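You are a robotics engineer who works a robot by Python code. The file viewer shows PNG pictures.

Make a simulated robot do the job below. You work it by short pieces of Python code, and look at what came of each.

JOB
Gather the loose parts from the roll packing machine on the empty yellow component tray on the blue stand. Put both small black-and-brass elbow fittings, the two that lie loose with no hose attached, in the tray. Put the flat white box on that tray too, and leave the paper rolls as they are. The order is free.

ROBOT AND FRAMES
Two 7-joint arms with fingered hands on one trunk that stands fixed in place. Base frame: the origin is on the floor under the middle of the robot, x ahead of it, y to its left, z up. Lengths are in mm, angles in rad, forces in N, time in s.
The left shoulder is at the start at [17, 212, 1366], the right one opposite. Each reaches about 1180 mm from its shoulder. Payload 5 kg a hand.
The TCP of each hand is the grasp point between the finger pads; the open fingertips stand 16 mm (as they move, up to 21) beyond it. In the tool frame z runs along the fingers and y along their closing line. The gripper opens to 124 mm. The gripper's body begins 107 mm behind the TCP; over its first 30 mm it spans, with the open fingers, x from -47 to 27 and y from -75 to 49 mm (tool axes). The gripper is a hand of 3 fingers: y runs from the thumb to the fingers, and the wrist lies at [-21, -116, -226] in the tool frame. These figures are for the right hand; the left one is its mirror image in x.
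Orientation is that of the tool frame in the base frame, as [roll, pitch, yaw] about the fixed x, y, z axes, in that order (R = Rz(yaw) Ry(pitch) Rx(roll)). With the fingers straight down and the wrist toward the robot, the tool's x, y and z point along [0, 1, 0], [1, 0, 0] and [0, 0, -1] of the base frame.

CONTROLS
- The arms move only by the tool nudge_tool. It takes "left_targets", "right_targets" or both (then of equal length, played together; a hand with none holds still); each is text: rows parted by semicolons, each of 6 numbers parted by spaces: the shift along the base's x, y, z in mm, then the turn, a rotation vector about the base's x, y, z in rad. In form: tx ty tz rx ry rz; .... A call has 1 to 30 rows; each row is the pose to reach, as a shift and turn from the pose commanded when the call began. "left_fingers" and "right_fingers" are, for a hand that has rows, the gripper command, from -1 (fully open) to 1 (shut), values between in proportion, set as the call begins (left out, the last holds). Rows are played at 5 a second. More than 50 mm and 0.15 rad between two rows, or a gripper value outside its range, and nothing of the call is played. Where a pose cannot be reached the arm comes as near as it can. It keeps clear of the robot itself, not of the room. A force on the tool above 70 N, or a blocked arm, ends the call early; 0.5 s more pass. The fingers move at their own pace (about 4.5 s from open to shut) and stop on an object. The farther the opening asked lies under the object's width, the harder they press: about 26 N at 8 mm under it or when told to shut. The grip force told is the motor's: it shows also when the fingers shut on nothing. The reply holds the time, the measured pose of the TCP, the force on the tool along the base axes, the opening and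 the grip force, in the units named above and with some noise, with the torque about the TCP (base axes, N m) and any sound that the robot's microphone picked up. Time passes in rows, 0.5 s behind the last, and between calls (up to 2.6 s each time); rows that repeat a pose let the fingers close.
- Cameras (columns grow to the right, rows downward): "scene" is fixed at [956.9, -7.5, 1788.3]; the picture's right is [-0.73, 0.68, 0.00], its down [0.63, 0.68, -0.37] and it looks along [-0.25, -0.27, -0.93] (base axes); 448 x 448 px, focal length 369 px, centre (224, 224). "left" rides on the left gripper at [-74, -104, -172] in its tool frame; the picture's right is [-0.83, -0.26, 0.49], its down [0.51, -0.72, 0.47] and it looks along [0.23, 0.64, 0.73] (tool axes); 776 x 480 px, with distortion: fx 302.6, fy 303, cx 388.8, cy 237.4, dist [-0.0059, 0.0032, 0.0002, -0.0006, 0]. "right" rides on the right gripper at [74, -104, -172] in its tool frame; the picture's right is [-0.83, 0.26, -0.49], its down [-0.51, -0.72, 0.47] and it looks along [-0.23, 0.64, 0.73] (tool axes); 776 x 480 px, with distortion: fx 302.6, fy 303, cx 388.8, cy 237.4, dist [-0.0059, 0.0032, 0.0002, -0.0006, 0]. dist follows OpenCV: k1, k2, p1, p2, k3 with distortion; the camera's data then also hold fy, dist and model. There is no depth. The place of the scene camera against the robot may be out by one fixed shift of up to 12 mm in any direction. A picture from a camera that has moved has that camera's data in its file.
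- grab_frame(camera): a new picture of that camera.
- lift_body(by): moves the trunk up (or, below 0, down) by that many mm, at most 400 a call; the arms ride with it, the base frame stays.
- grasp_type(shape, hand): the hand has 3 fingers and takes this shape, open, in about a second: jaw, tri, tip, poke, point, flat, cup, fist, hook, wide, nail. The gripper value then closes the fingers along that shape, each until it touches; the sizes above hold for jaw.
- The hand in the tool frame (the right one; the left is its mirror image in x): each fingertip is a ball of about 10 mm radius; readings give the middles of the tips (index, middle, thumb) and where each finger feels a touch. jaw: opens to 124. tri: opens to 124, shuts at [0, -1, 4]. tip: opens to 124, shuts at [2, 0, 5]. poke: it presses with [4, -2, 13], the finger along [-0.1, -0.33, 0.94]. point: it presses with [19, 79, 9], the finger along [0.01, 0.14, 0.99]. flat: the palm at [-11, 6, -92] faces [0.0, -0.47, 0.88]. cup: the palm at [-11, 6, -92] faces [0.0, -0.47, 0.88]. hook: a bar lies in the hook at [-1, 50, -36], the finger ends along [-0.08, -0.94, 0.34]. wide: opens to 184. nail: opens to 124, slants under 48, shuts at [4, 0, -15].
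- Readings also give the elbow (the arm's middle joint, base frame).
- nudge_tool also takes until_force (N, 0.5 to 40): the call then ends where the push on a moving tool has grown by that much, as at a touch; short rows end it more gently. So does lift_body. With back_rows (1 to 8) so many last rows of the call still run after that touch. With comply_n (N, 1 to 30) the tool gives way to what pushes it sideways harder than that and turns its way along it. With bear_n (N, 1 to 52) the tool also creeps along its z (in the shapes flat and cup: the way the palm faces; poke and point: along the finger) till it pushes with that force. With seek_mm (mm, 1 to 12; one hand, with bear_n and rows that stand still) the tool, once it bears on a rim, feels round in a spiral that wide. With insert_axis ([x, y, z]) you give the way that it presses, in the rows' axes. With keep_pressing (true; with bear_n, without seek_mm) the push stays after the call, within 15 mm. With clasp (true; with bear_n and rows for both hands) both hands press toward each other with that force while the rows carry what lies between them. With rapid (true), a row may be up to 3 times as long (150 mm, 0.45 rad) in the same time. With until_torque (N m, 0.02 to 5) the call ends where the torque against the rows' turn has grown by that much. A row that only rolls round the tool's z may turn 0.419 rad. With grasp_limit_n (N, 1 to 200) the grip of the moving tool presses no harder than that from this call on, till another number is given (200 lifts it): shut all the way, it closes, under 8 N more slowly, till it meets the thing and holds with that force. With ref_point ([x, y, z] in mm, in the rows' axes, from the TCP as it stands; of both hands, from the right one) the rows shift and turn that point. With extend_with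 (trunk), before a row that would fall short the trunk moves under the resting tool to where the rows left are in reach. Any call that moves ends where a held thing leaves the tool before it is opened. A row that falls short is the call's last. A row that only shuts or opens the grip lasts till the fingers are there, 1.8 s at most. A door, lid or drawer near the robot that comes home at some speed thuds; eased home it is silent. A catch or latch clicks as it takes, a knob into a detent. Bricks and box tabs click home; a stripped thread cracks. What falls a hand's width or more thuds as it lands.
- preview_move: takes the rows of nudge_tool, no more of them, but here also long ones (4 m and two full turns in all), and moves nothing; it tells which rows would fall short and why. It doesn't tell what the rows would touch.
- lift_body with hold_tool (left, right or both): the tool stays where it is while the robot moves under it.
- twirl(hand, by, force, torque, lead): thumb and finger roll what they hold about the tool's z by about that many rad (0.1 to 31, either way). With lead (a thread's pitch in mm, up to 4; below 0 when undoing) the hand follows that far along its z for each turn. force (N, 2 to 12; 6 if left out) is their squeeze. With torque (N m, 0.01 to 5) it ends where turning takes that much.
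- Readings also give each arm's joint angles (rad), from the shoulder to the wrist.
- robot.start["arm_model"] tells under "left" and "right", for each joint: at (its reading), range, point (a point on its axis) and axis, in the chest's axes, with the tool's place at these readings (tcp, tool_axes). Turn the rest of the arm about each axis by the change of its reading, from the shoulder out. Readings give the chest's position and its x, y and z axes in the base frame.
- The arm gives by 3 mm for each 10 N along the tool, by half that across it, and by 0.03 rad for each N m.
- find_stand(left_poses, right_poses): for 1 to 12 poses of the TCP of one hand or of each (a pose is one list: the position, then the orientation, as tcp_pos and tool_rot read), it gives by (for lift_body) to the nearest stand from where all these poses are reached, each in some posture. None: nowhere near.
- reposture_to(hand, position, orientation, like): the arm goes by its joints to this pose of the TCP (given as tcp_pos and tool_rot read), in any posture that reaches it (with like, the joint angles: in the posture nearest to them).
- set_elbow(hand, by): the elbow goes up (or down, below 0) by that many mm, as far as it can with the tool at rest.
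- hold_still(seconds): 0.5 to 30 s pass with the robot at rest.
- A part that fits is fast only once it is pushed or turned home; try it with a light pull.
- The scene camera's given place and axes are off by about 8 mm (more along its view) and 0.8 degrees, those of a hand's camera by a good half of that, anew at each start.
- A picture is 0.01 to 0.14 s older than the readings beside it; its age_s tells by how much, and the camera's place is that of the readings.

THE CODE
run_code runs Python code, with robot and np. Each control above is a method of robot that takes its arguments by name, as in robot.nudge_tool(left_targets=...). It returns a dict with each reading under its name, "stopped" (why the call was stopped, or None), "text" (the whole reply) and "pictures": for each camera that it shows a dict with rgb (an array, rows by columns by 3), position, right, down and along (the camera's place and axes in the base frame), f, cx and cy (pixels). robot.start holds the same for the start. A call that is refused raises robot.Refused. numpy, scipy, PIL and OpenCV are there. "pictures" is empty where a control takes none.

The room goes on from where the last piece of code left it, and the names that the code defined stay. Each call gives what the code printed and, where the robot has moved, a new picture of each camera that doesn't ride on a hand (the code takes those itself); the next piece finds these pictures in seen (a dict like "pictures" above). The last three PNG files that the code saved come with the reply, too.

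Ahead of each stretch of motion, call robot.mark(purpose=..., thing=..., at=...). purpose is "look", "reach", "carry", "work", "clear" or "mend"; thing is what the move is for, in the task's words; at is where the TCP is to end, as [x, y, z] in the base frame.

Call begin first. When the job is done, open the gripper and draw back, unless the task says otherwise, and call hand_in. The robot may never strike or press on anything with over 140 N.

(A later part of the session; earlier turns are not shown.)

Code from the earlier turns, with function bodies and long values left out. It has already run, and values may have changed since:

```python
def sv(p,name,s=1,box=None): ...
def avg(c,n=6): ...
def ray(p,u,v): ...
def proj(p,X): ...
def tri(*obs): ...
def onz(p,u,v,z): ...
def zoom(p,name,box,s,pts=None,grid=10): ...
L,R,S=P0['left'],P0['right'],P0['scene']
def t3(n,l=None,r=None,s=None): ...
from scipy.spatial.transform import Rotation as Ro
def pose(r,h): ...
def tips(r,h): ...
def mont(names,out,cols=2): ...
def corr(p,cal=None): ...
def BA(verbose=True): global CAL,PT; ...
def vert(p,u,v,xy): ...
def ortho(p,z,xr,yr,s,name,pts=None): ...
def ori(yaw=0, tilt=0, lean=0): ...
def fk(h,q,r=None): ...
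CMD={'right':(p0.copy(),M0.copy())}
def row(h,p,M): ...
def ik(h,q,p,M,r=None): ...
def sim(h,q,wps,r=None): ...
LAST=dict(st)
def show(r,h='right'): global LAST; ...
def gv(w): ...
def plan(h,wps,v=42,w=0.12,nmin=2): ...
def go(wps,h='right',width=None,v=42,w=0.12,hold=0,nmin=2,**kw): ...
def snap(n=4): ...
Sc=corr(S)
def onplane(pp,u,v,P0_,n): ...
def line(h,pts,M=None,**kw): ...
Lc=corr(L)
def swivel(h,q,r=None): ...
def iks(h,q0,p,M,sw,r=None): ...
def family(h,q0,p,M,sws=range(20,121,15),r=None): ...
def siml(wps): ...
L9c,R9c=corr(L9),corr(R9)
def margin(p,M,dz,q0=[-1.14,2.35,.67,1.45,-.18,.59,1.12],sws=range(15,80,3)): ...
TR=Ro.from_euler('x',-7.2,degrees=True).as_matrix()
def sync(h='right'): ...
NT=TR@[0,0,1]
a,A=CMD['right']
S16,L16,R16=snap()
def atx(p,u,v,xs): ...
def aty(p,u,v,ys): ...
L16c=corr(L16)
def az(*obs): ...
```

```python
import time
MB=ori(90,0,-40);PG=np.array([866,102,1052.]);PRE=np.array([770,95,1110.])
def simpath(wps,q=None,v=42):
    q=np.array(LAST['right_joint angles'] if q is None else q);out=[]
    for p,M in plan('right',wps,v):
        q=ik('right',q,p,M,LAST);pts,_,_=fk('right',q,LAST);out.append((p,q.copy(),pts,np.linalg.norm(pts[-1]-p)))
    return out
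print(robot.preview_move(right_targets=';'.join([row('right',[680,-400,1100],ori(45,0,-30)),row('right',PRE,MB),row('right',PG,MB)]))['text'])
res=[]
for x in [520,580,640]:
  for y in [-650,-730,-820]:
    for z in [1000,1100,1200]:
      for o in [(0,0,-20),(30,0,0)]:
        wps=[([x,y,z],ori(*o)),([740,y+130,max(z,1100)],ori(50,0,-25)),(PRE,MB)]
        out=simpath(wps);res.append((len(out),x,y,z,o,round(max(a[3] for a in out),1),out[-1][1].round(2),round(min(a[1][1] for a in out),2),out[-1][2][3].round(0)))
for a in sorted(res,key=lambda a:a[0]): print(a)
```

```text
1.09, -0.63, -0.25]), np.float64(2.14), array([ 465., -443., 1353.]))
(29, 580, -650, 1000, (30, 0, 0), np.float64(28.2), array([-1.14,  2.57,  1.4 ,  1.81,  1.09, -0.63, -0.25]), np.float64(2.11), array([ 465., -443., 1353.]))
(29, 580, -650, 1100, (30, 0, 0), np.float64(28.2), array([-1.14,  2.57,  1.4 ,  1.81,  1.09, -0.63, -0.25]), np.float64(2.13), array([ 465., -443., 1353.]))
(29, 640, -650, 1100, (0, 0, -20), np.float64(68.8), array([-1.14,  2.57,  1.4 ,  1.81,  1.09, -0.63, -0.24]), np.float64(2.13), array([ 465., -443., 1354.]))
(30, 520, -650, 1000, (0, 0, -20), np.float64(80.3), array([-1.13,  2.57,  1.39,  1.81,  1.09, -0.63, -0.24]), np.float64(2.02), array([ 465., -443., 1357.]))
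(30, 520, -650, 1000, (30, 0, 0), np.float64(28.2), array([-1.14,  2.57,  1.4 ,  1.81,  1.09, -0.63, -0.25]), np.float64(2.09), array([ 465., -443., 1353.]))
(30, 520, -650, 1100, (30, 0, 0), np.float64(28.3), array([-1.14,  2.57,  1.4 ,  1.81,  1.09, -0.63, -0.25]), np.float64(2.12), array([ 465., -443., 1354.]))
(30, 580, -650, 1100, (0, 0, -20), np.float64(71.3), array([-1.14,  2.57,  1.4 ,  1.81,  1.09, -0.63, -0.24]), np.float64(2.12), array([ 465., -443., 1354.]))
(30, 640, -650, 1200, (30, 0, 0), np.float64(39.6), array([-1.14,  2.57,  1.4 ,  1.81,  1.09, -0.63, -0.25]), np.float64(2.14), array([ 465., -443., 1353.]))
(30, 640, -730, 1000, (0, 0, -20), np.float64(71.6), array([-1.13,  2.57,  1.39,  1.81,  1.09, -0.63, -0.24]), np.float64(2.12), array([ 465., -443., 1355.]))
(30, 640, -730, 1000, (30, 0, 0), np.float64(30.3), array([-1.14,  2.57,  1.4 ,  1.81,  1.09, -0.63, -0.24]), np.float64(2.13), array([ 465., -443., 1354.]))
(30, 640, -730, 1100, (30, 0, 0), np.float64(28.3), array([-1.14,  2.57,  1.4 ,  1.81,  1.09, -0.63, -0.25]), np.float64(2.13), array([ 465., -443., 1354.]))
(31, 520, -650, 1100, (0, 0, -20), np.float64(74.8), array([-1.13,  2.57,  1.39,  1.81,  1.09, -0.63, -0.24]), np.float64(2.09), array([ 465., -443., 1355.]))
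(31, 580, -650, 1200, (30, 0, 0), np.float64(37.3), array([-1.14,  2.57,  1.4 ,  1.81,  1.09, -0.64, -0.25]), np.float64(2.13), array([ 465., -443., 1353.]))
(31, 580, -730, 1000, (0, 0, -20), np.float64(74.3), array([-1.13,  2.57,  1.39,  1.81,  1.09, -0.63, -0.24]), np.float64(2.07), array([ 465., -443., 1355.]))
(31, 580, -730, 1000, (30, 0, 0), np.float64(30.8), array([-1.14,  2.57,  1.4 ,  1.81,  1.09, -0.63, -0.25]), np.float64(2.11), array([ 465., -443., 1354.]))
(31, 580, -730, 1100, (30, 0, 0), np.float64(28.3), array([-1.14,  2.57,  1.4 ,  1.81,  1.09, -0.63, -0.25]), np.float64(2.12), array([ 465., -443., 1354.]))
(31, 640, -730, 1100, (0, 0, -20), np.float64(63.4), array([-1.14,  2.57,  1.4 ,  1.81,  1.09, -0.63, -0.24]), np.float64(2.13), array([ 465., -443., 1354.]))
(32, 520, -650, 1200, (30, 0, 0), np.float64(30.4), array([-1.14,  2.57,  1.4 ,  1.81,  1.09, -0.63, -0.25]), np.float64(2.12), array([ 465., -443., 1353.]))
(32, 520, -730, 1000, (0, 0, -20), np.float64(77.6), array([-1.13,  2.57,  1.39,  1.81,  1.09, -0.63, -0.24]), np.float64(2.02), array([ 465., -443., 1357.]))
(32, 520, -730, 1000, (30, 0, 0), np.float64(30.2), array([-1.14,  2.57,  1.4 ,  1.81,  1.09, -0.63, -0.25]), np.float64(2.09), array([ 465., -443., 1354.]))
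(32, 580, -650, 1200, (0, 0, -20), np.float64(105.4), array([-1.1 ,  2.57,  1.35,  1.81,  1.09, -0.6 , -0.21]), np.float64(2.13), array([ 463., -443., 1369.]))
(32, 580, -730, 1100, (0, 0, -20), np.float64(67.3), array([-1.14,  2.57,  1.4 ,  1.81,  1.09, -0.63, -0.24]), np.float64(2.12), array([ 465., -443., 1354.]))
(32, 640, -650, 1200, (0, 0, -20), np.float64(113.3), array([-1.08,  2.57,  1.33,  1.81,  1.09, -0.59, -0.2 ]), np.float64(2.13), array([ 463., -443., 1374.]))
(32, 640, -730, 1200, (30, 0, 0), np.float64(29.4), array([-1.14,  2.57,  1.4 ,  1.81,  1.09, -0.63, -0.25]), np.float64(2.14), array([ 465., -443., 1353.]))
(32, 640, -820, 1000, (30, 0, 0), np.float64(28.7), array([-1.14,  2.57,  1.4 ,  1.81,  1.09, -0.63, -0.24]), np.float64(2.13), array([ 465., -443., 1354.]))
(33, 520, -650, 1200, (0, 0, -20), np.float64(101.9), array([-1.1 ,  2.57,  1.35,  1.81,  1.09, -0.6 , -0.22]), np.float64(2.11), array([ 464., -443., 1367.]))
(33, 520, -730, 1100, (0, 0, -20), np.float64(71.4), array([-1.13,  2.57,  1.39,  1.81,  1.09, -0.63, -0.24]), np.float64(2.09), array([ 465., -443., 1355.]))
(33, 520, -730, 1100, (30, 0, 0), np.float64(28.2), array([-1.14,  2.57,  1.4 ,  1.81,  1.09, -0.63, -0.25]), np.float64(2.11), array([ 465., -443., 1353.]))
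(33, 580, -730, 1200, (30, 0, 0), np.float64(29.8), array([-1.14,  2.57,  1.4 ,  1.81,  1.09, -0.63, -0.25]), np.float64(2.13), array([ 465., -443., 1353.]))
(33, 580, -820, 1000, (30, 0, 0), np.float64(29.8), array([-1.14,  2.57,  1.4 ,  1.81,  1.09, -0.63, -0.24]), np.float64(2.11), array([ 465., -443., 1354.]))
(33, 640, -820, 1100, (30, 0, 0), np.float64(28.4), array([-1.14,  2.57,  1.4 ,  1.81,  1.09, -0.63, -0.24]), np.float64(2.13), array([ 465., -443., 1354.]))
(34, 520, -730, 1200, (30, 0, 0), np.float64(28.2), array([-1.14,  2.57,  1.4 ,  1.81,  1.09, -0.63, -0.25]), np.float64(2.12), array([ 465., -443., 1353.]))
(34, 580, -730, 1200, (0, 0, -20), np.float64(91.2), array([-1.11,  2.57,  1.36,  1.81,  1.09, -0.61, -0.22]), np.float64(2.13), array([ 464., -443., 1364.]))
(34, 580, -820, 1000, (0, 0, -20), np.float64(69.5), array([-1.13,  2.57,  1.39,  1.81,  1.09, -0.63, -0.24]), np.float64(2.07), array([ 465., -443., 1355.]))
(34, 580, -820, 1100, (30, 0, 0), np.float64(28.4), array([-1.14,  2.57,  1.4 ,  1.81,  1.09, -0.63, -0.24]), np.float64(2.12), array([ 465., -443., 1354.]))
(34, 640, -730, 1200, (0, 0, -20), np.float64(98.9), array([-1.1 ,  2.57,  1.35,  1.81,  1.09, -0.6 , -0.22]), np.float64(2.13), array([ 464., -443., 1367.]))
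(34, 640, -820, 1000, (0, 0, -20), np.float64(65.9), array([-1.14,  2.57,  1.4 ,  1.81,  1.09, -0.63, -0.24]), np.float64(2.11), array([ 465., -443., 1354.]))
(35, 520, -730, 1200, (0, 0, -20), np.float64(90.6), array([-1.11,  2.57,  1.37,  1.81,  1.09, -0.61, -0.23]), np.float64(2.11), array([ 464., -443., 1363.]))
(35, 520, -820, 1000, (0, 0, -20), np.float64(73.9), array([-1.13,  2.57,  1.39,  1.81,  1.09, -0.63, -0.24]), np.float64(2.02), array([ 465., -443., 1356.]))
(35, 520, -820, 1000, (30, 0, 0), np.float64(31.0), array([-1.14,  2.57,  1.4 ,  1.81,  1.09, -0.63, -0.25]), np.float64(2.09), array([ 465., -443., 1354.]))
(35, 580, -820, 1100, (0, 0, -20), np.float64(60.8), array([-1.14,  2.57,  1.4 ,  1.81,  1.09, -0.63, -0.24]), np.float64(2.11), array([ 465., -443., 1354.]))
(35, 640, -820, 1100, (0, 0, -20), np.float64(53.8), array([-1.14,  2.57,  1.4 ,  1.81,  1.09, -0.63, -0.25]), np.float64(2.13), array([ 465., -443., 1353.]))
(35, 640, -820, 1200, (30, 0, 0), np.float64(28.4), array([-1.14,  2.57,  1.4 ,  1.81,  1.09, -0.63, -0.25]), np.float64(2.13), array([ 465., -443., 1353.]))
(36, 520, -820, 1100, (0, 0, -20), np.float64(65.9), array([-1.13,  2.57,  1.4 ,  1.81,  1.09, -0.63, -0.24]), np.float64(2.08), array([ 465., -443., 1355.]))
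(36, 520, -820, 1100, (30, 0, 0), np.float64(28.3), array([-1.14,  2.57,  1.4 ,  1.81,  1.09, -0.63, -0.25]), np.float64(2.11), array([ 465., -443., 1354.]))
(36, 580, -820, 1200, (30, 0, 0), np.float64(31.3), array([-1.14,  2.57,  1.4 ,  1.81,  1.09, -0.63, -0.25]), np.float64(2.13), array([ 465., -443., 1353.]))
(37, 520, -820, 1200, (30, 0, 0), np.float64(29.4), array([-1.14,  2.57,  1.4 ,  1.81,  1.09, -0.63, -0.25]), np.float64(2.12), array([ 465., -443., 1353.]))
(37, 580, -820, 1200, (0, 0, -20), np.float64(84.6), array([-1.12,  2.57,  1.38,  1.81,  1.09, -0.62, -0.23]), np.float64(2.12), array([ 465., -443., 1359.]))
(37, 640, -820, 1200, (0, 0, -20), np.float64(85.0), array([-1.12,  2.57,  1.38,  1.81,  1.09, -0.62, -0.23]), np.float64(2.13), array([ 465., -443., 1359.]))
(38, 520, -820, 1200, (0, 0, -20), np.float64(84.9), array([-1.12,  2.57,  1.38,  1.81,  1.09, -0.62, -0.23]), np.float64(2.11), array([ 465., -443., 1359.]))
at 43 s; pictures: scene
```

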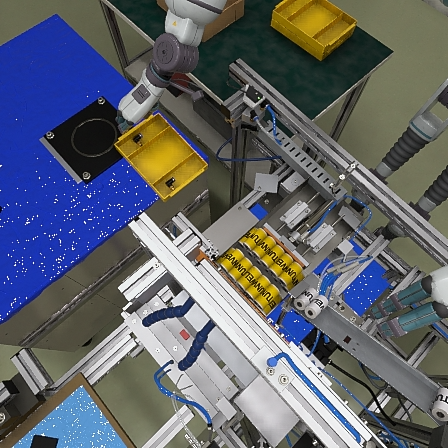

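```python
q0=np.array(LAST['right_joint angles'])
def jl(q0,q1,pr=False):
    P_=[];
    for t in np.linspace(0,1,21):
        pts,M,_=fk('right',q0+(q1-q0)*t,LAST);P_.append(pts[-1])
        if pr and round(t*20)%2==0:print(round(t,1),'tcp',pts[-1].round(0),'wr',pts[5].round(0),'elb',pts[3].round(0),'cam',(pts[-1]+M@[74,-104,-172]).round(0),'z',M[:,2].round(2))
    P_=np.array(P_);a,b=P_[0],P_[-1];u=(b-a)/np.linalg.norm(b-a);s=np.clip((P_-a)@u,0,np.linalg.norm(b-a))
    return np.linalg.norm(P_-a-np.outer(s,u),axis=1).max().round(0),P_[:,2].min().round(0)
family('right',[1.7,.5,-1.8,1.5,1,-.3,-.3],PG,MB,range(60,136,15),LAST);print()
PL=np.array([648,-560,840.]);ML=TR@MB
family('right',[1.7,.9,-2,1.5,-.5,.6,.3],PL,ML,range(45,136,15),LAST);print()
for pe,o in [([720,-100,1150],(90,0,-40)),([700,-300,1150],(70,0,-35)),([680,-450,1130],(45,0,-30)),([650,-550,1130],(30,0,-25))]:
    for sw in [70,85,100]:
        q1,c=iks('right',[1.7,.7,-1.7,1.8,.8,-.4,.2],np.array(pe,float),ori(*o),sw,LAST);print(pe,sw,q1.round(2),'%.0e'%c,jl(q0,q1))
```

```text
60 [ 2.16  0.33 -2.14  1.5   1.37 -0.25 -0.35] 1e-23 elb [ 497. -340. 1417.] beam [ 390. -582. 1553.]
75 [ 2.    0.41 -1.88  1.5   1.3  -0.43 -0.48] 9e-28 elb [ 498. -370. 1349.] beam [ 390. -637. 1429.]
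90 [ 1.81  0.44 -1.6   1.5   1.21 -0.61 -0.59] 2e-27 elb [ 493. -382. 1275.] beam [ 390. -642. 1294.]
105 [ 1.62  0.42 -1.33  1.5   1.12 -0.78 -0.71] 6e-28 elb [ 483. -374. 1202.] beam [ 390. -598. 1167.]
120 [ 1.45  0.36 -1.06  1.5   1.01 -0.94 -0.83] 2e-27 elb [ 468. -349. 1133.] beam [ 390. -518. 1064.]
135 [ 1.31  0.25 -0.82  1.5   0.89 -1.09 -0.95] 9e-28 elb [ 449. -307. 1074.] beam [ 390. -418.  992.]

45 [ 2.36  1.22 -2.86  1.57  0.18  0.46  0.09] 4e-28 elb [ 216. -658. 1363.] beam [ 390. -669. 1185.]
60 [ 2.02  1.38 -2.34  1.57 -0.38  0.48  0.51] 2e-30 elb [ 166. -676. 1306.] beam [ 390. -674. 1139.]
75 [ 0.99  1.41 -1.12  1.57 -0.82  0.59  0.82] 3e-29 elb [ 125. -679. 1240.] beam [ 390. -672. 1104.]
90 [ 0.44  1.28 -0.4   1.57 -1.14  0.75  0.99] 1e-19 elb [  96. -666. 1169.] beam [ 390. -666. 1076.]
105 [ 0.32  1.1  -0.1   1.57 -1.37  0.93  1.07] 2e-19 elb [  80. -637. 1098.] beam [ 390. -657. 1052.]
120 [ 0.32  0.93  0.1   1.57 -1.56  1.12  1.09] 1e-25 elb [  80. -596. 1031.] beam [ 390. -644. 1031.]
135 [ 0.37  0.75  0.25  1.57 -1.73  1.31  1.08] 6e-30 elb [  94. -545.  975.] beam [ 390. -626. 1012.]

[720, -100, 1150] 70 [ 2.4   0.88 -2.14  2.04  1.43 -0.4  -0.53] 2e-29 (np.float64(151.0), np.float64(890.0))
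[720, -100, 1150] 85 [ 2.06  0.96 -1.72  2.04  1.37 -0.63 -0.6 ] 3e-30 (np.float64(145.0), np.float64(913.0))
[720, -100, 1150] 100 [ 1.69  0.95 -1.27  2.04  1.31 -0.85 -0.68] 4e-26 (np.float64(134.0), np.float64(914.0))
[700, -300, 1150] 70 [ 2.73  1.13 -2.5   2.07  1.48 -0.46 -0.47] 2e-22 (np.float64(185.0), np.float64(914.0))
[700, -300, 1150] 85 [ 2.25  1.26 -1.9   2.07  1.41 -0.69 -0.52] 3e-30 (np.float64(178.0), np.float64(914.0))
[700, -300, 1150] 100 [ 1.55  1.24 -1.09  2.07  1.33 -0.92 -0.59] 2e-28 (np.float64(145.0), np.float64(914.0))
[680, -450, 1130] 70 [ 3.02  1.23 -2.84  2.03  1.29 -0.56 -0.09] 3e-26 (np.float64(225.0), np.float64(912.0))
[680, -450, 1130] 85 [-0.63  1.73  0.94  2.03  1.25 -0.78 -0.2 ] 3e-25 (np.float64(45.0), np.float64(914.0))
[680, -450, 1130] 100 [ 4.33  1.76 -3.88  2.03  1.19 -1.   -0.3 ] 4e-21 (np.float64(419.0), np.float64(914.0))
[650, -550, 1130] 70 [ 0.19  1.88 -0.03  1.96  1.35 -0.62 -0.02] 2e-30 (np.float64(29.0), np.float64(914.0))
[650, -550, 1130] 85 [ 0.09  1.67  0.22  1.96  1.28 -0.83 -0.1 ] 4e-21 (np.float64(32.0), np.float64(914.0))
[650, -550, 1130] 100 [ 3.79  1.69 -3.32  1.96  1.2  -1.05 -0.19] 2e-20 (np.float64(384.0), np.float64(914.0))
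at 43 s; pictures: none, as the robot has not moved
```

```python
for pe,o,sw in [([720,-100,1150],(90,0,-40),100),([700,-120,1170],(90,0,-40),100),([690,-200,1170],(85,0,-40),100)]:
    q1,c=iks('right',[1.7,.7,-1.7,1.8,.8,-.4,.2],np.array(pe,float),ori(*o),sw,LAST);print(pe,q1.round(2),jl(q0,q1,True))
```

```text
0.0 tcp [ 697. -648.  914.] wr [ 572. -579. 1124.] elb [ 269. -617. 1445.] cam [ 587. -513. 1038.] z [ 0.04 -0.4  -0.92]
0.1 tcp [ 656. -709.  952.] wr [ 533. -625. 1158.] elb [ 200. -646. 1450.] cam [ 552. -563. 1069.] z [ 0.03 -0.44 -0.9 ]
0.2 tcp [ 617. -735.  961.] wr [ 499. -649. 1169.] elb [ 141. -668. 1430.] cam [ 517. -587. 1080.] z [ 0.01 -0.44 -0.9 ]
0.3 tcp [ 595. -725.  950.] wr [ 478. -651. 1164.] elb [  99. -683. 1391.] cam [ 492. -585. 1077.] z [ 0.   -0.4  -0.92]
0.4 tcp [ 595. -683.  933.] wr [ 475. -631. 1152.] elb [  79. -690. 1340.] cam [ 483. -560. 1068.] z [ 0.02 -0.35 -0.94]
0.5 tcp [ 617. -612.  924.] wr [ 492. -591. 1144.] elb [  84. -689. 1287.] cam [ 489. -515. 1064.] z [ 0.07 -0.29 -0.95]
0.6 tcp [ 653. -521.  933.] wr [ 521. -534. 1149.] elb [ 113. -681. 1242.] cam [ 504. -457. 1073.] z [ 0.15 -0.23 -0.96]
0.7 tcp [ 691. -416.  964.] wr [ 554. -463. 1174.] elb [ 162. -665. 1212.] cam [ 524. -392. 1096.] z [ 0.26 -0.18 -0.95]
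0.8 tcp [ 720. -306. 1017.] wr [ 582. -383. 1216.] elb [ 224. -643. 1203.] cam [ 541. -325. 1133.] z [ 0.38 -0.12 -0.92]
0.9 tcp [ 730. -198. 1082.] wr [ 596. -299. 1273.] elb [ 289. -614. 1221.] cam [ 551. -262. 1180.] z [ 0.51 -0.07 -0.85]
1.0 tcp [ 720. -100. 1150.] wr [ 591. -216. 1337.] elb [ 350. -580. 1263.] cam [ 553. -204. 1234.] z [ 0.64  0.   -0.77]
[720, -100, 1150] [ 1.69  0.95 -1.27  2.04  1.31 -0.85 -0.68] (np.float64(134.0), np.float64(914.0))
0.0 tcp [ 697. -648.  914.] wr [ 572. -579. 1124.] elb [ 269. -617. 1445.] cam [ 587. -513. 1038.] z [ 0.04 -0.4  -0.92]
0.1 tcp [ 658. -705.  955.] wr [ 535. -621. 1161.] elb [ 202. -645. 1452.] cam [ 553. -560. 1072.] z [ 0.03 -0.44 -0.9 ]
0.2 tcp [ 621. -728.  968.] wr [ 501. -643. 1176.] elb [ 143. -667. 1435.] cam [ 520. -582. 1087.] z [ 0.01 -0.44 -0.9 ]
0.3 tcp [ 599. -718.  962.] wr [ 481. -645. 1175.] elb [ 100. -681. 1400.] cam [ 495. -579. 1088.] z [ 0.01 -0.4  -0.91]
0.4 tcp [ 598. -677.  950.] wr [ 477. -626. 1168.] elb [  79. -689. 1352.] cam [ 484. -555. 1084.] z [ 0.03 -0.35 -0.94]
0.5 tcp [ 617. -610.  945.] wr [ 490. -588. 1164.] elb [  81. -690. 1302.] cam [ 487. -512. 1084.] z [ 0.08 -0.29 -0.95]
0.6 tcp [ 649. -522.  957.] wr [ 515. -534. 1173.] elb [ 107. -684. 1258.] cam [ 499. -458. 1095.] z [ 0.16 -0.24 -0.96]
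0.7 tcp [ 682. -422.  989.] wr [ 544. -468. 1198.] elb [ 152. -671. 1228.] cam [ 514. -397. 1119.] z [ 0.26 -0.18 -0.95]
0.8 tcp [ 706. -316. 1041.] wr [ 568. -393. 1240.] elb [ 209. -652. 1219.] cam [ 527. -336. 1156.] z [ 0.39 -0.13 -0.91]
0.9 tcp [ 713. -214. 1105.] wr [ 579. -314. 1296.] elb [ 271. -628. 1234.] cam [ 533. -277. 1202.] z [ 0.52 -0.07 -0.85]
1.0 tcp [ 700. -120. 1170.] wr [ 571. -236. 1357.] elb [ 329. -597. 1274.] cam [ 533. -224. 1254.] z [ 0.64  0.   -0.77]
[700, -120, 1170] [ 1.71  1.   -1.25  2.08  1.35 -0.87 -0.69] (np.float64(131.0), np.float64(914.0))
0.0 tcp [ 697. -648.  914.] wr [ 572. -579. 1124.] elb [ 269. -617. 1445.] cam [ 587. -513. 1038.] z [ 0.04 -0.4  -0.92]
0.1 tcp [ 662. -699.  958.] wr [ 539. -616. 1165.] elb [ 207. -642. 1456.] cam [ 556. -554. 1075.] z [ 0.03 -0.44 -0.9 ]
0.2 tcp [ 628. -722.  979.] wr [ 508. -636. 1186.] elb [ 151. -662. 1446.] cam [ 524. -576. 1095.] z [ 0.02 -0.45 -0.89]
0.3 tcp [ 605. -717.  982.] wr [ 486. -640. 1193.] elb [ 107. -677. 1419.] cam [ 499. -577. 1103.] z [ 0.02 -0.43 -0.9 ]
0.4 tcp [ 599. -686.  977.] wr [ 478. -626. 1193.] elb [  81. -686. 1380.] cam [ 483. -560. 1106.] z [ 0.04 -0.4  -0.92]
0.5 tcp [ 610. -632.  975.] wr [ 483. -598. 1193.] elb [  74. -691. 1336.] cam [ 479. -527. 1109.] z [ 0.08 -0.35 -0.93]
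0.6 tcp [ 634. -559.  985.] wr [ 500. -555. 1201.] elb [  88. -689. 1294.] cam [ 484. -484. 1119.] z [ 0.16 -0.3  -0.94]
0.7 tcp [ 661. -473. 1011.] wr [ 521. -501. 1222.] elb [ 119. -683. 1263.] cam [ 494. -435. 1139.] z [ 0.26 -0.25 -0.93]
0.8 tcp [ 685. -381. 1054.] wr [ 542. -440. 1256.] elb [ 164. -672. 1246.] cam [ 504. -384. 1169.] z [ 0.38 -0.2  -0.9 ]
0.9 tcp [ 695. -288. 1110.] wr [ 553. -373. 1303.] elb [ 216. -655. 1249.] cam [ 511. -335. 1208.] z [ 0.51 -0.13 -0.85]
1.0 tcp [ 690. -200. 1170.] wr [ 552. -304. 1357.] elb [ 269. -635. 1273.] cam [ 514. -289. 1254.] z [ 0.64 -0.06 -0.77]
[690, -200, 1170] [ 1.65  1.15 -1.18  2.11  1.39 -0.86 -0.73] (np.float64(133.0), np.float64(914.0))
at 43 s; pictures: none, as the robot has not moved
```

```python
pe=np.array([705,-180,1175.])
q1,c=iks('right',[1.7,.7,-1.7,1.8,.8,-.4,.2],pe,MB,100,LAST);print(q1.round(2),c,jl(q0,q1,True))
robot.mark(purpose='reach',thing='flat white box',at=[866,102,1052])
show(robot.grasp_type(shape='jaw',hand='right'))
r=robot.reposture_to(hand='right',position=pe.tolist(),orientation=Ro.from_matrix(MB).as_euler('xyz').tolist(),like=q1.tolist());show(r)
CMD['right']=(pe,MB)
S17,L17,R17=snap()
sv(R17,'r.png',2)
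```

```text
0.0 tcp [ 697. -648.  914.] wr [ 572. -579. 1124.] elb [ 269. -617. 1445.] cam [ 587. -513. 1038.] z [ 0.04 -0.4  -0.92]
0.1 tcp [ 661. -704.  958.] wr [ 538. -620. 1165.] elb [ 205. -643. 1455.] cam [ 556. -559. 1075.] z [ 0.03 -0.44 -0.9 ]
0.2 tcp [ 625. -730.  977.] wr [ 507. -643. 1185.] elb [ 147. -664. 1443.] cam [ 523. -583. 1094.] z [ 0.01 -0.45 -0.89]
0.3 tcp [ 602. -725.  977.] wr [ 486. -648. 1190.] elb [ 104. -678. 1413.] cam [ 498. -585. 1101.] z [ 0.   -0.43 -0.9 ]
0.4 tcp [ 598. -692.  969.] wr [ 479. -636. 1187.] elb [  79. -688. 1371.] cam [ 484. -567. 1101.] z [ 0.02 -0.38 -0.92]
0.5 tcp [ 612. -634.  965.] wr [ 488. -606. 1185.] elb [  76. -691. 1325.] cam [ 482. -534. 1102.] z [ 0.07 -0.33 -0.94]
0.6 tcp [ 640. -557.  975.] wr [ 509. -562. 1193.] elb [  94. -688. 1282.] cam [ 491. -489. 1112.] z [ 0.15 -0.28 -0.95]
0.7 tcp [ 672. -467. 1003.] wr [ 536. -505. 1215.] elb [ 131. -680. 1252.] cam [ 505. -438. 1133.] z [ 0.26 -0.22 -0.94]
0.8 tcp [ 699. -369. 1050.] wr [ 561. -440. 1252.] elb [ 180. -666. 1238.] cam [ 519. -385. 1166.] z [ 0.39 -0.16 -0.91]
0.9 tcp [ 711. -272. 1110.] wr [ 576. -369. 1303.] elb [ 236. -647. 1247.] cam [ 531. -333. 1209.] z [ 0.52 -0.09 -0.85]
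1.0 tcp [ 705. -180. 1175.] wr [ 576. -296. 1362.] elb [ 290. -623. 1277.] cam [ 538. -284. 1259.] z [ 0.64  0.   -0.77]
[ 1.69  1.1  -1.21  2.05  1.49 -0.85 -0.86] 4.693669254537369e-22 (np.float64(137.0), np.float64(914.0))
stopped: None
time_s: 44.2
right_tcp_pos: [698.1, -645.7, 915.6]
right_tool_rot: [3.094, 0.408, 1.556]
right_ft_force: [0.5, 0.6, -0.1]
right_ft_torque: [0.0, -0.03, 0.0]
right_gripper_width: 116.0
right_finger_force: 0.0
right_shape: jaw
right_fingertips: [[7.4, 65.9, 5.1], [-16.5, 68.3, 4.4], [-0.3, -71.2, 2.4]]
right_joint angles: [-0.571, 2.124, 0.122, 1.679, 0.517, -0.473, 1.353]
right_elbow: [270.1, -613.3, 1444.3]
trunk travel left (down, up): [-505.0, 59.0]
chest position: [30.2, 0.4, 1322.2]
chest axes: [[0.9452, 0.0, -0.3266], [0.0, 1.0, 0.0], [0.3266, 0.0, 0.9452]]
stopped: None
time_s: 52.5
right_tcp_pos: [705.5, -180.2, 1174.3]
right_tool_rot: [3.139, 0.697, 3.14]
right_ft_force: [0.9, 0.6, -0.1]
right_ft_torque: [0.0, 0.02, 0.0]
right_gripper_width: 122.4
right_finger_force: 0.0
right_shape: jaw
right_fingertips: [[8.4, 67.0, 5.8], [-15.3, 70.7, 5.9], [0.1, -71.6, 2.4]]
right_joint angles: [1.639, 1.094, -1.159, 2.054, 1.48, -0.874, -0.862]
right_elbow: [288.9, -621.0, 1269.3]
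trunk travel left (down, up): [-505.0, 59.0]
chest position: [27.1, 0.3, 1323.4]
chest axes: [[0.9465, 0.0001, -0.3227], [0.0, 1.0, 0.0001], [0.3227, -0.0001, 0.9465]]
at 52 s; pictures: scene, r.png
```

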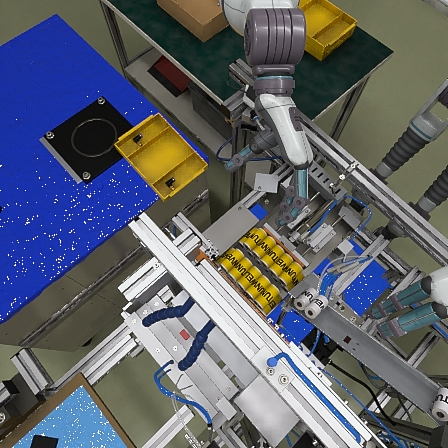

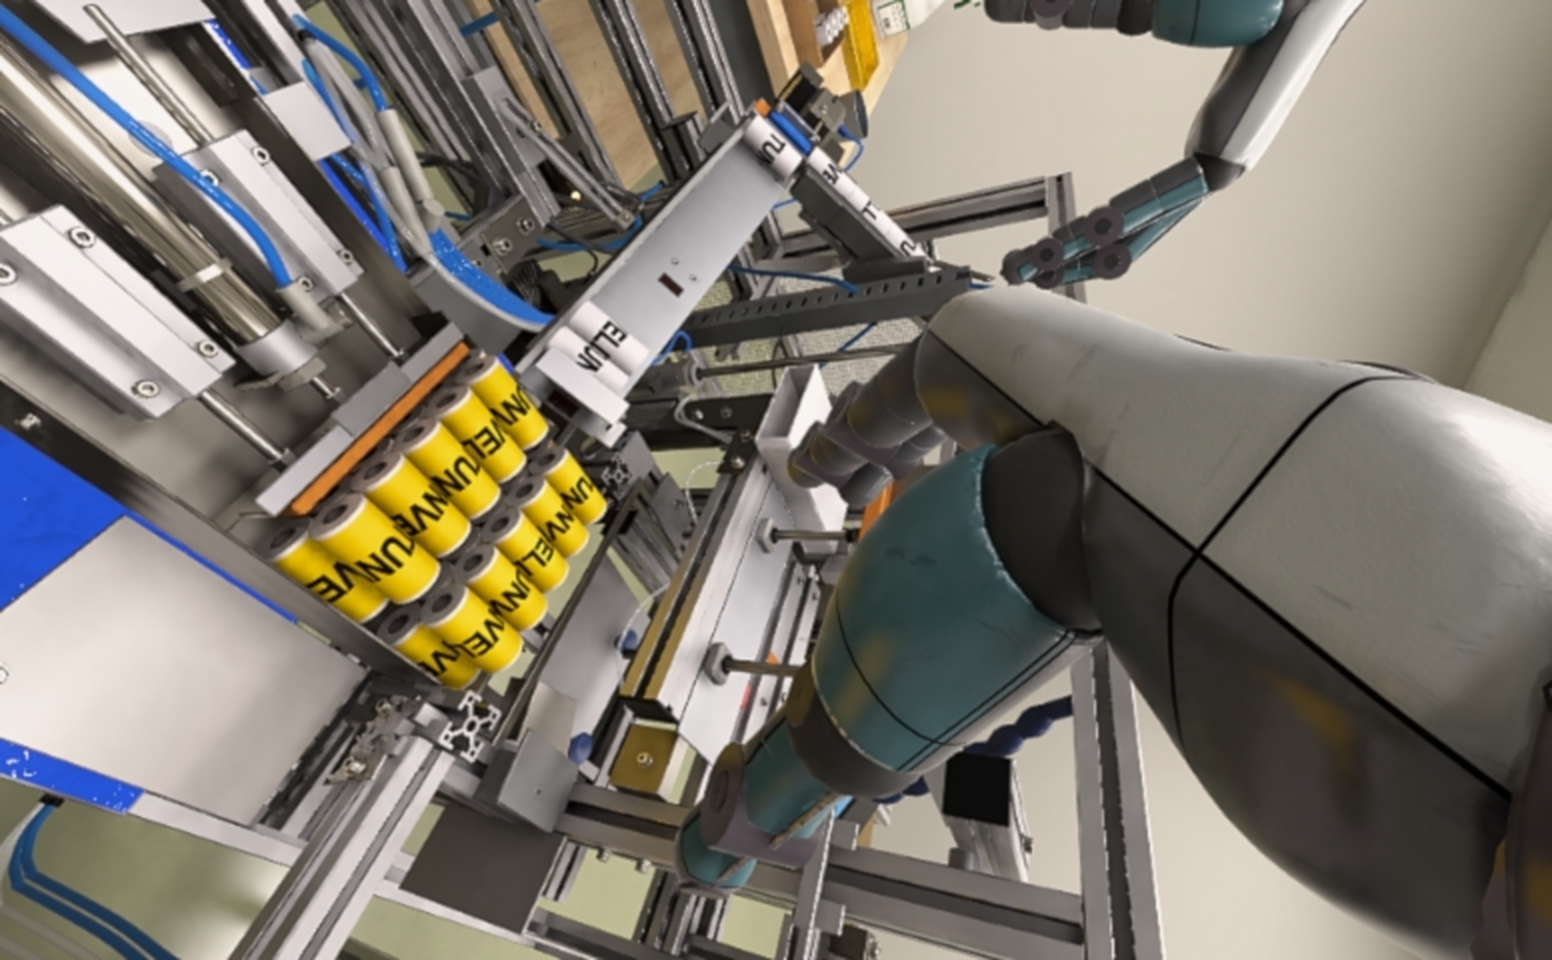

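```python
PRE=np.array([788,102,1082.])
rowsR=plan('right',[([735,10,1115],MB),(PRE,MB)],v=36)
n=len(rowsR);a,A=CMD['left'];d=np.array([-15,85,70.])
tt=np.clip(np.arange(1,n+1)/(n-3),0,1);tt=tt*tt*(3-2*tt)
kw=dict(right_targets=';'.join(row('right',*x) for x in rowsR),left_targets=';'.join(row('left',a+d*t,A) for t in tt))
pv=robot.preview_move(**kw)['text'];print(n,pv)
if pv.startswith('every row'):
    r=robot.nudge_tool(**kw,right_fingers=-1);show(r);print(r['left_tcp_pos'],r['left_elbow'])
    CMD['right']=rowsR[-1];CMD['left']=(a+d,A)
    S18,L18,R18=snap()
    sv(R18,'r.png',2);sv(L18,'l.png',2)
```

```text
11 every row is in reach
left fingertips at the last pose, as now bent (base frame): [[729.0, 183.0, 1311.0], [739.0, 206.0, 1310.0], [598.0, 240.0, 1313.0]]
right fingertips at the last pose, as now bent (base frame): [[786.0, 168.0, 1072.0], [803.0, 173.0, 1088.0], [789.0, 30.0, 1080.0]]
stopped: None
time_s: 55.1
right_tcp_pos: [788.7, 103.1, 1082.5]
right_tool_rot: [3.141, 0.697, 3.14]
right_ft_force: [0.3, 0.4, 0.1]
right_ft_torque: [0.02, 0.04, -0.03]
right_gripper_width: 122.4
right_finger_force: 0.0
right_shape: jaw
right_fingertips: [[8.4, 67.0, 5.8], [-15.3, 70.7, 5.9], [0.1, -71.6, 2.4]]
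right_joint angles: [1.613, 0.494, -1.304, 1.745, 1.002, -0.881, -0.517]
right_elbow: [468.7, -408.2, 1204.3]
left joints allow a turn about the tool's z of: [3.316, -2.793]
right joints allow a turn about the tool's z of: [3.142, -1.571]
trunk travel left (down, up): [-505.0, 59.0]
chest position: [26.8, 0.6, 1323.9]
chest axes: [[0.9469, 0.0001, -0.3214], [-0.0001, 1.0, 0.0], [0.3214, 0.0001, 0.9469]]
[665.5, 215.0, 1316.2] [380.2, 551.2, 1248.6]
at 55 s; pictures: scene, r.png, l.png
```

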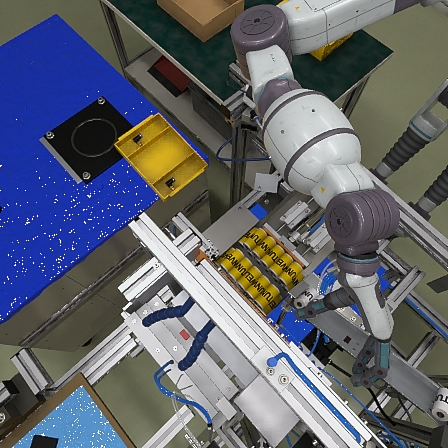

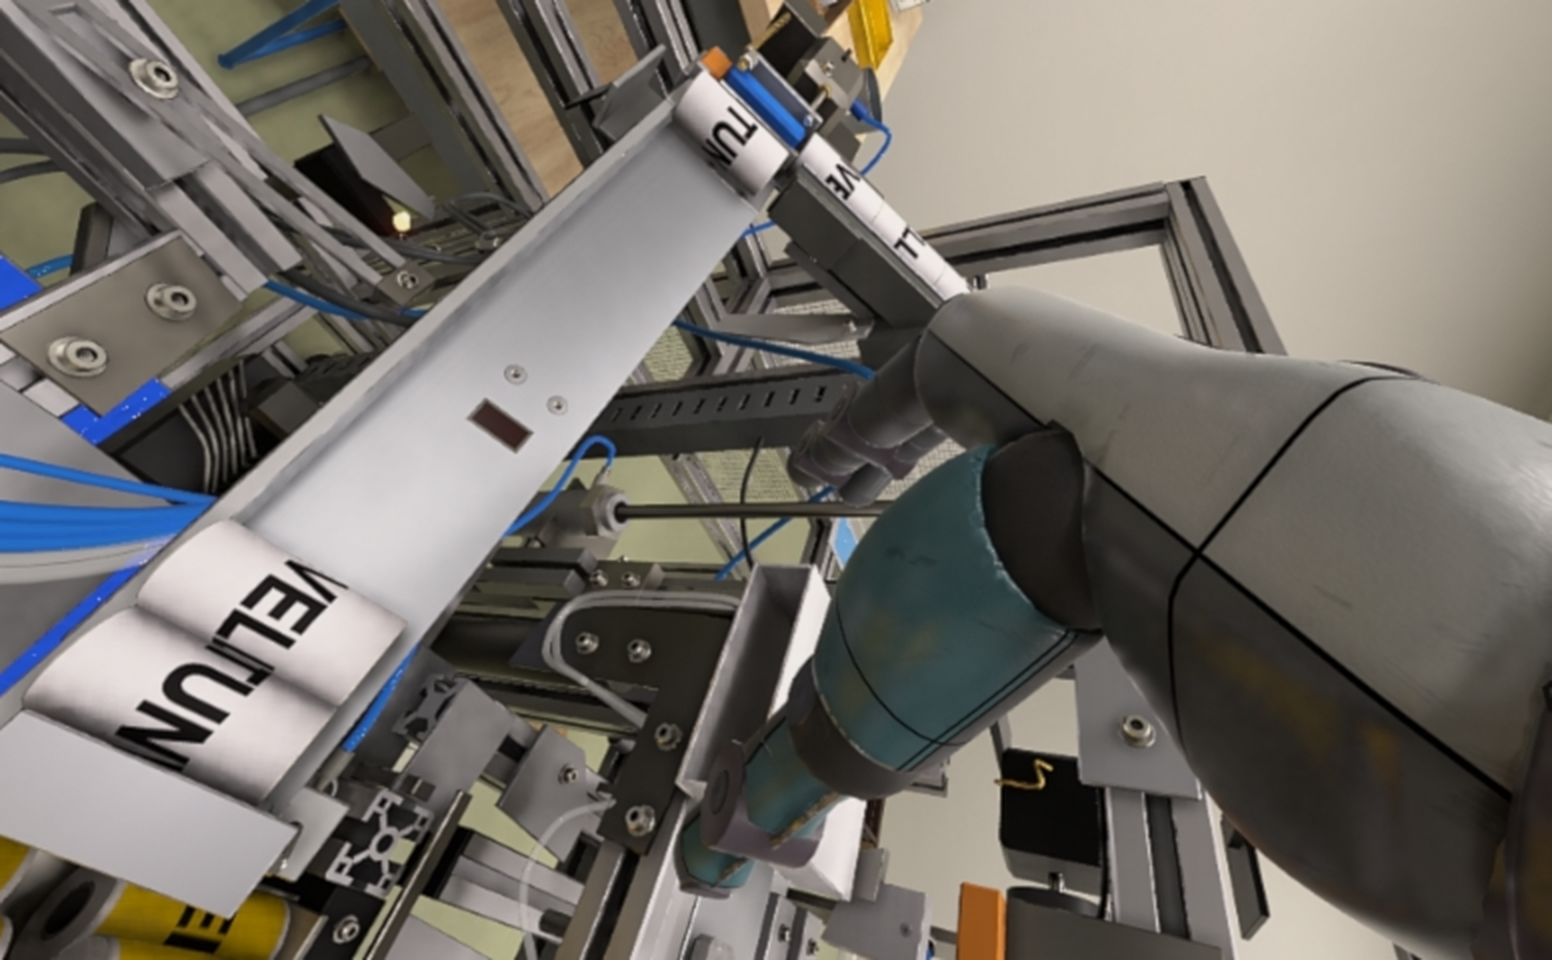

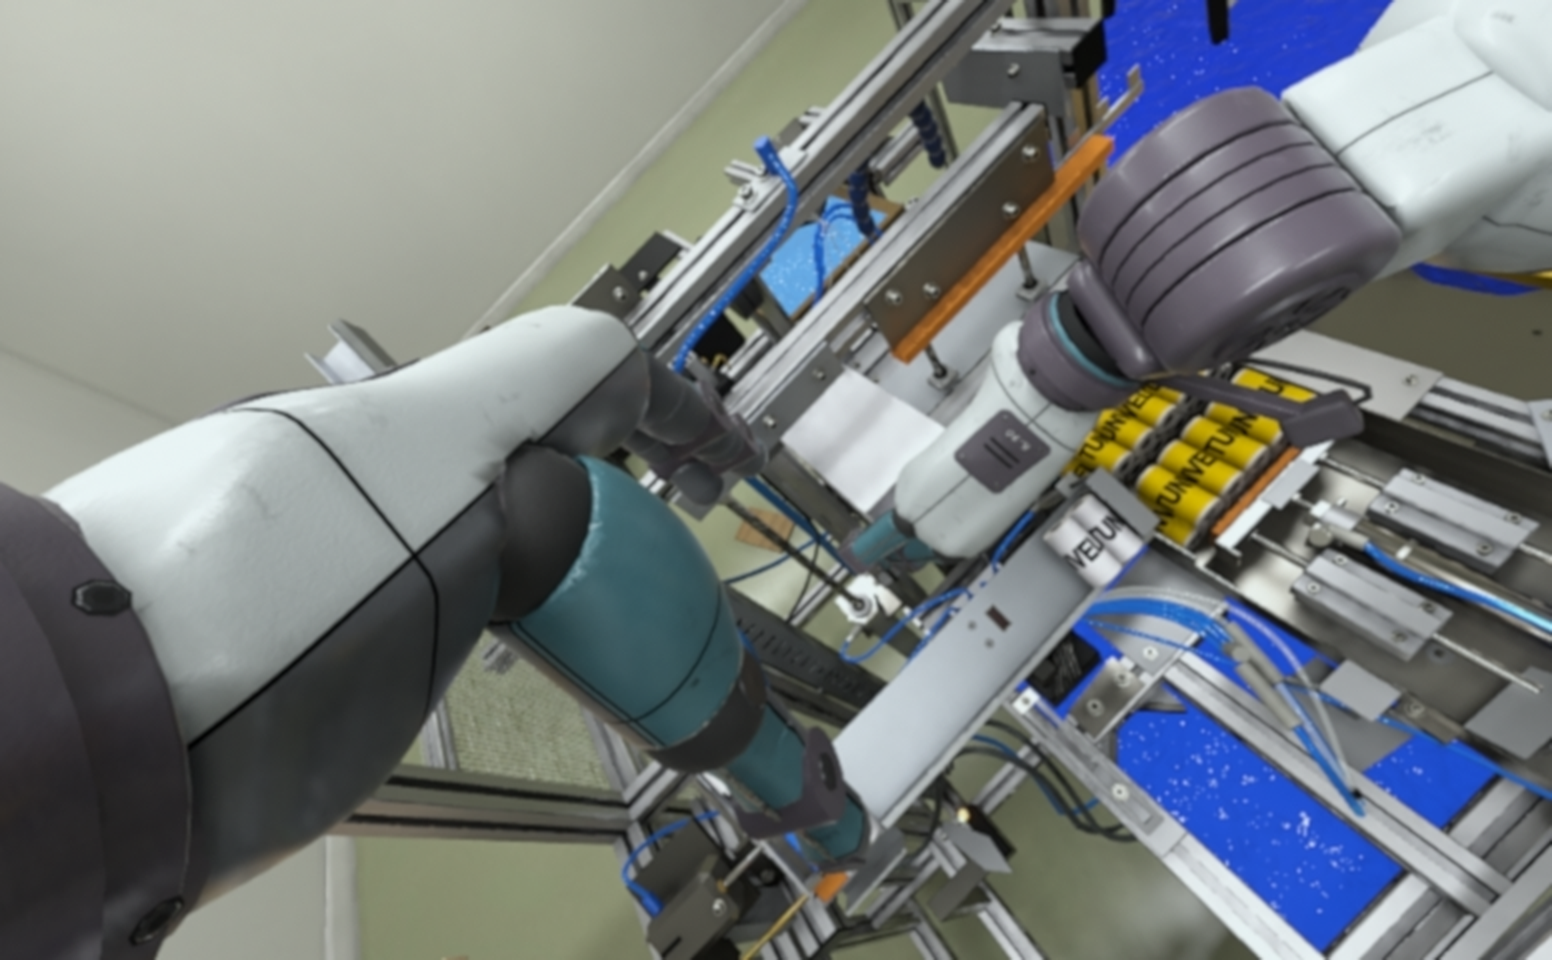

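```python
R18c,R17c,L18c=corr(R18),corr(R17),corr(L18)
BX=[[x,y,z] for x in (832.5,985) for y in (52,152) for z in (1036,1065.3)]
zoom(R18c,'r.png',(310,260,470,470),6,BX)
zoom(R17c,'r2.png',(350,165,450,290),9,BX)
zoom(L18c,'l.png',(350,160,500,320),7,BX+[[906,169,1050],[906,191,1050]])
```

```text
at 55 s; pictures: r.png, r2.png, l.png
```

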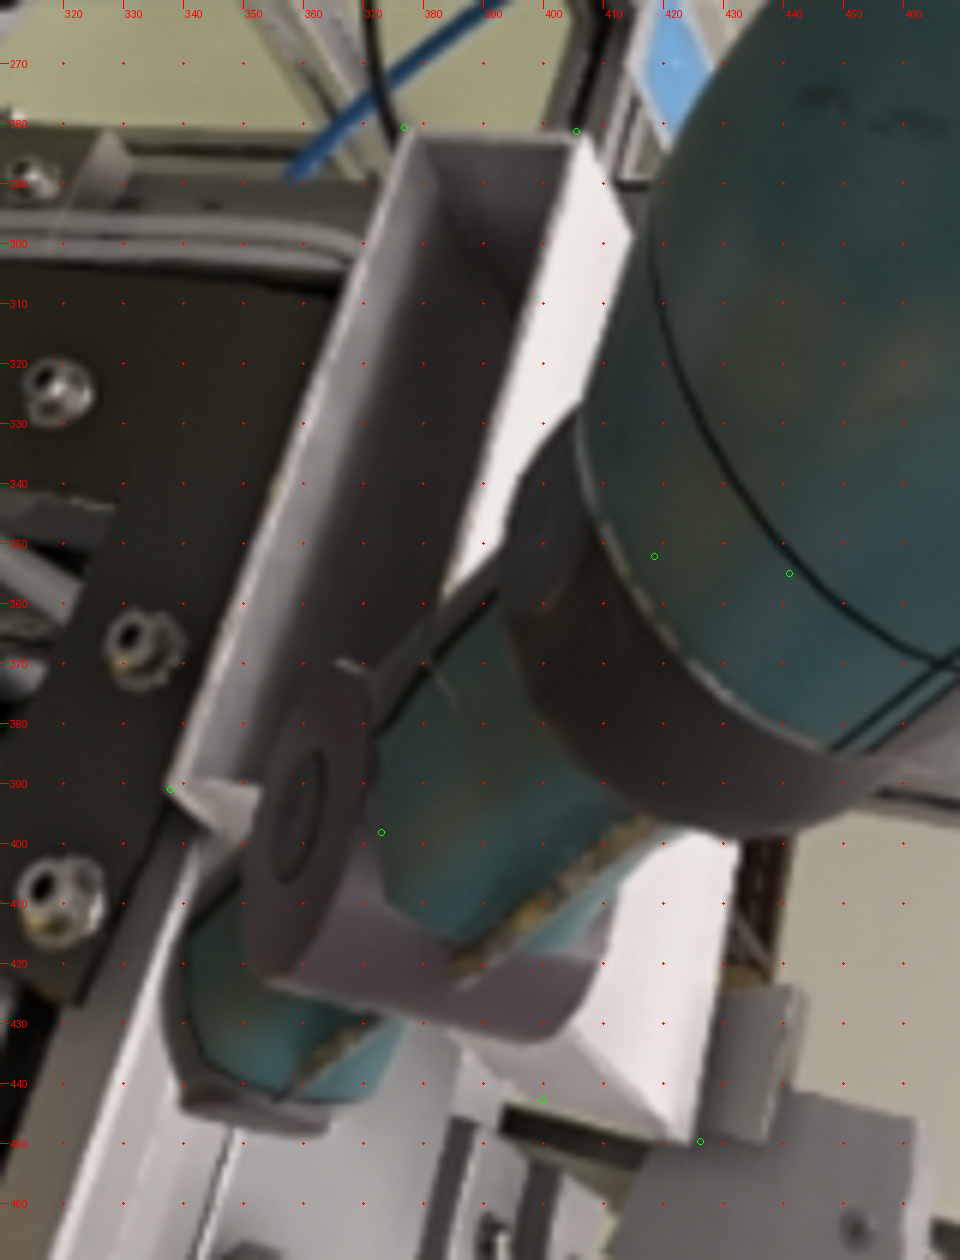

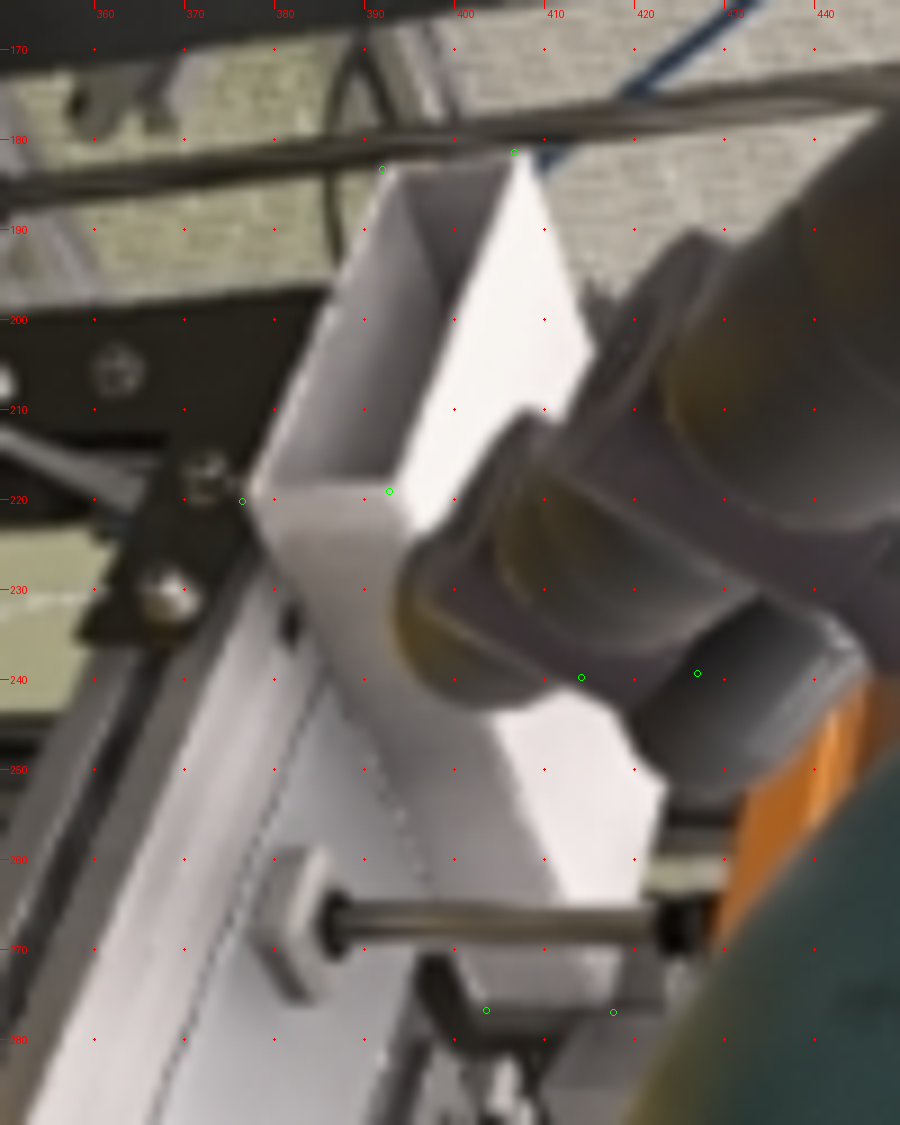

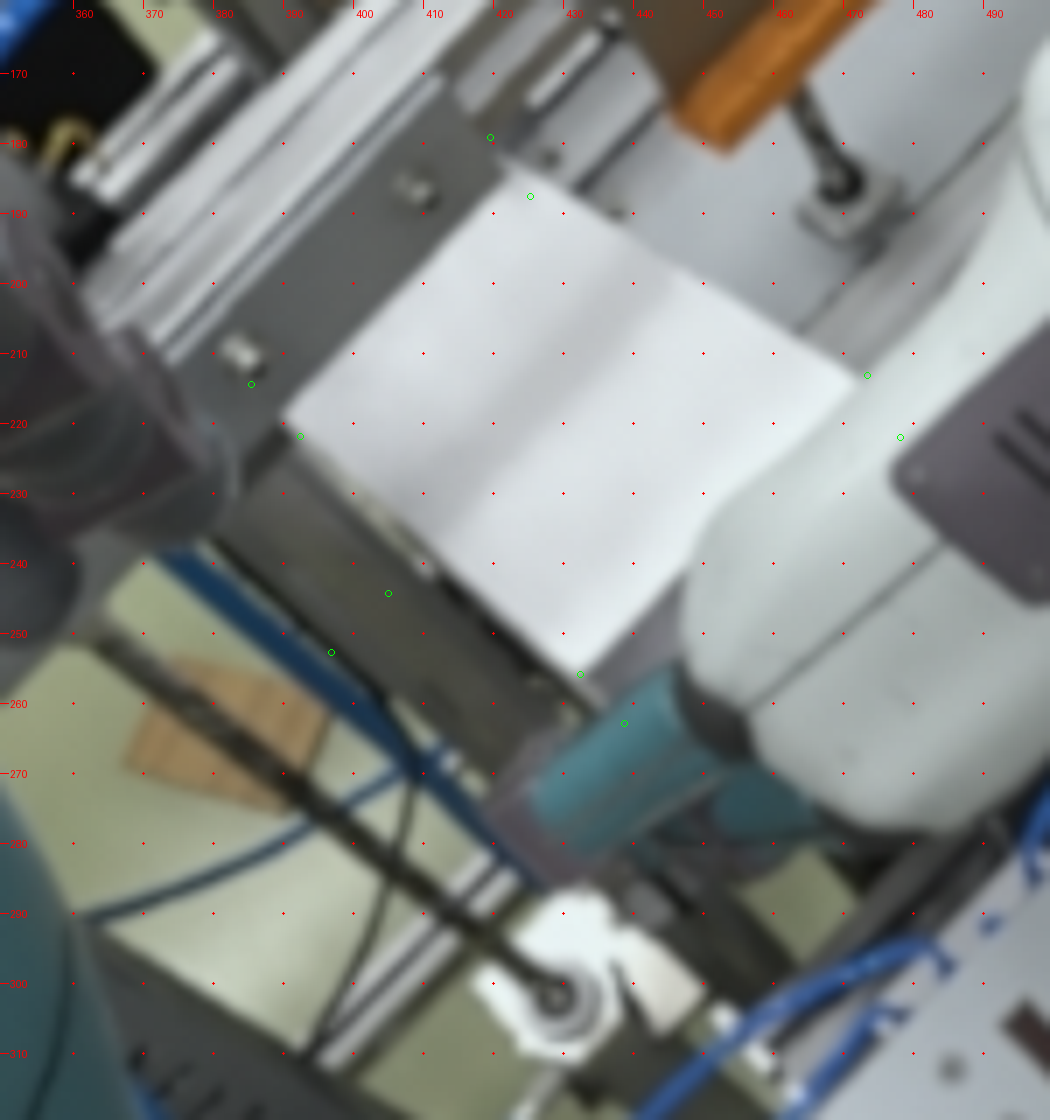

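```python
p,M=pose(r,'right')
pts=[p+M@[x,y,z] for x,y in ((9,50),(0,-50)) for z in (5,-5,-15,-25)]
zoom(corr(S18),'s.png',(285,270,405,405),10,pts+list(tips(r,'right')))
```

```text
at 55 s; pictures: s.png
```

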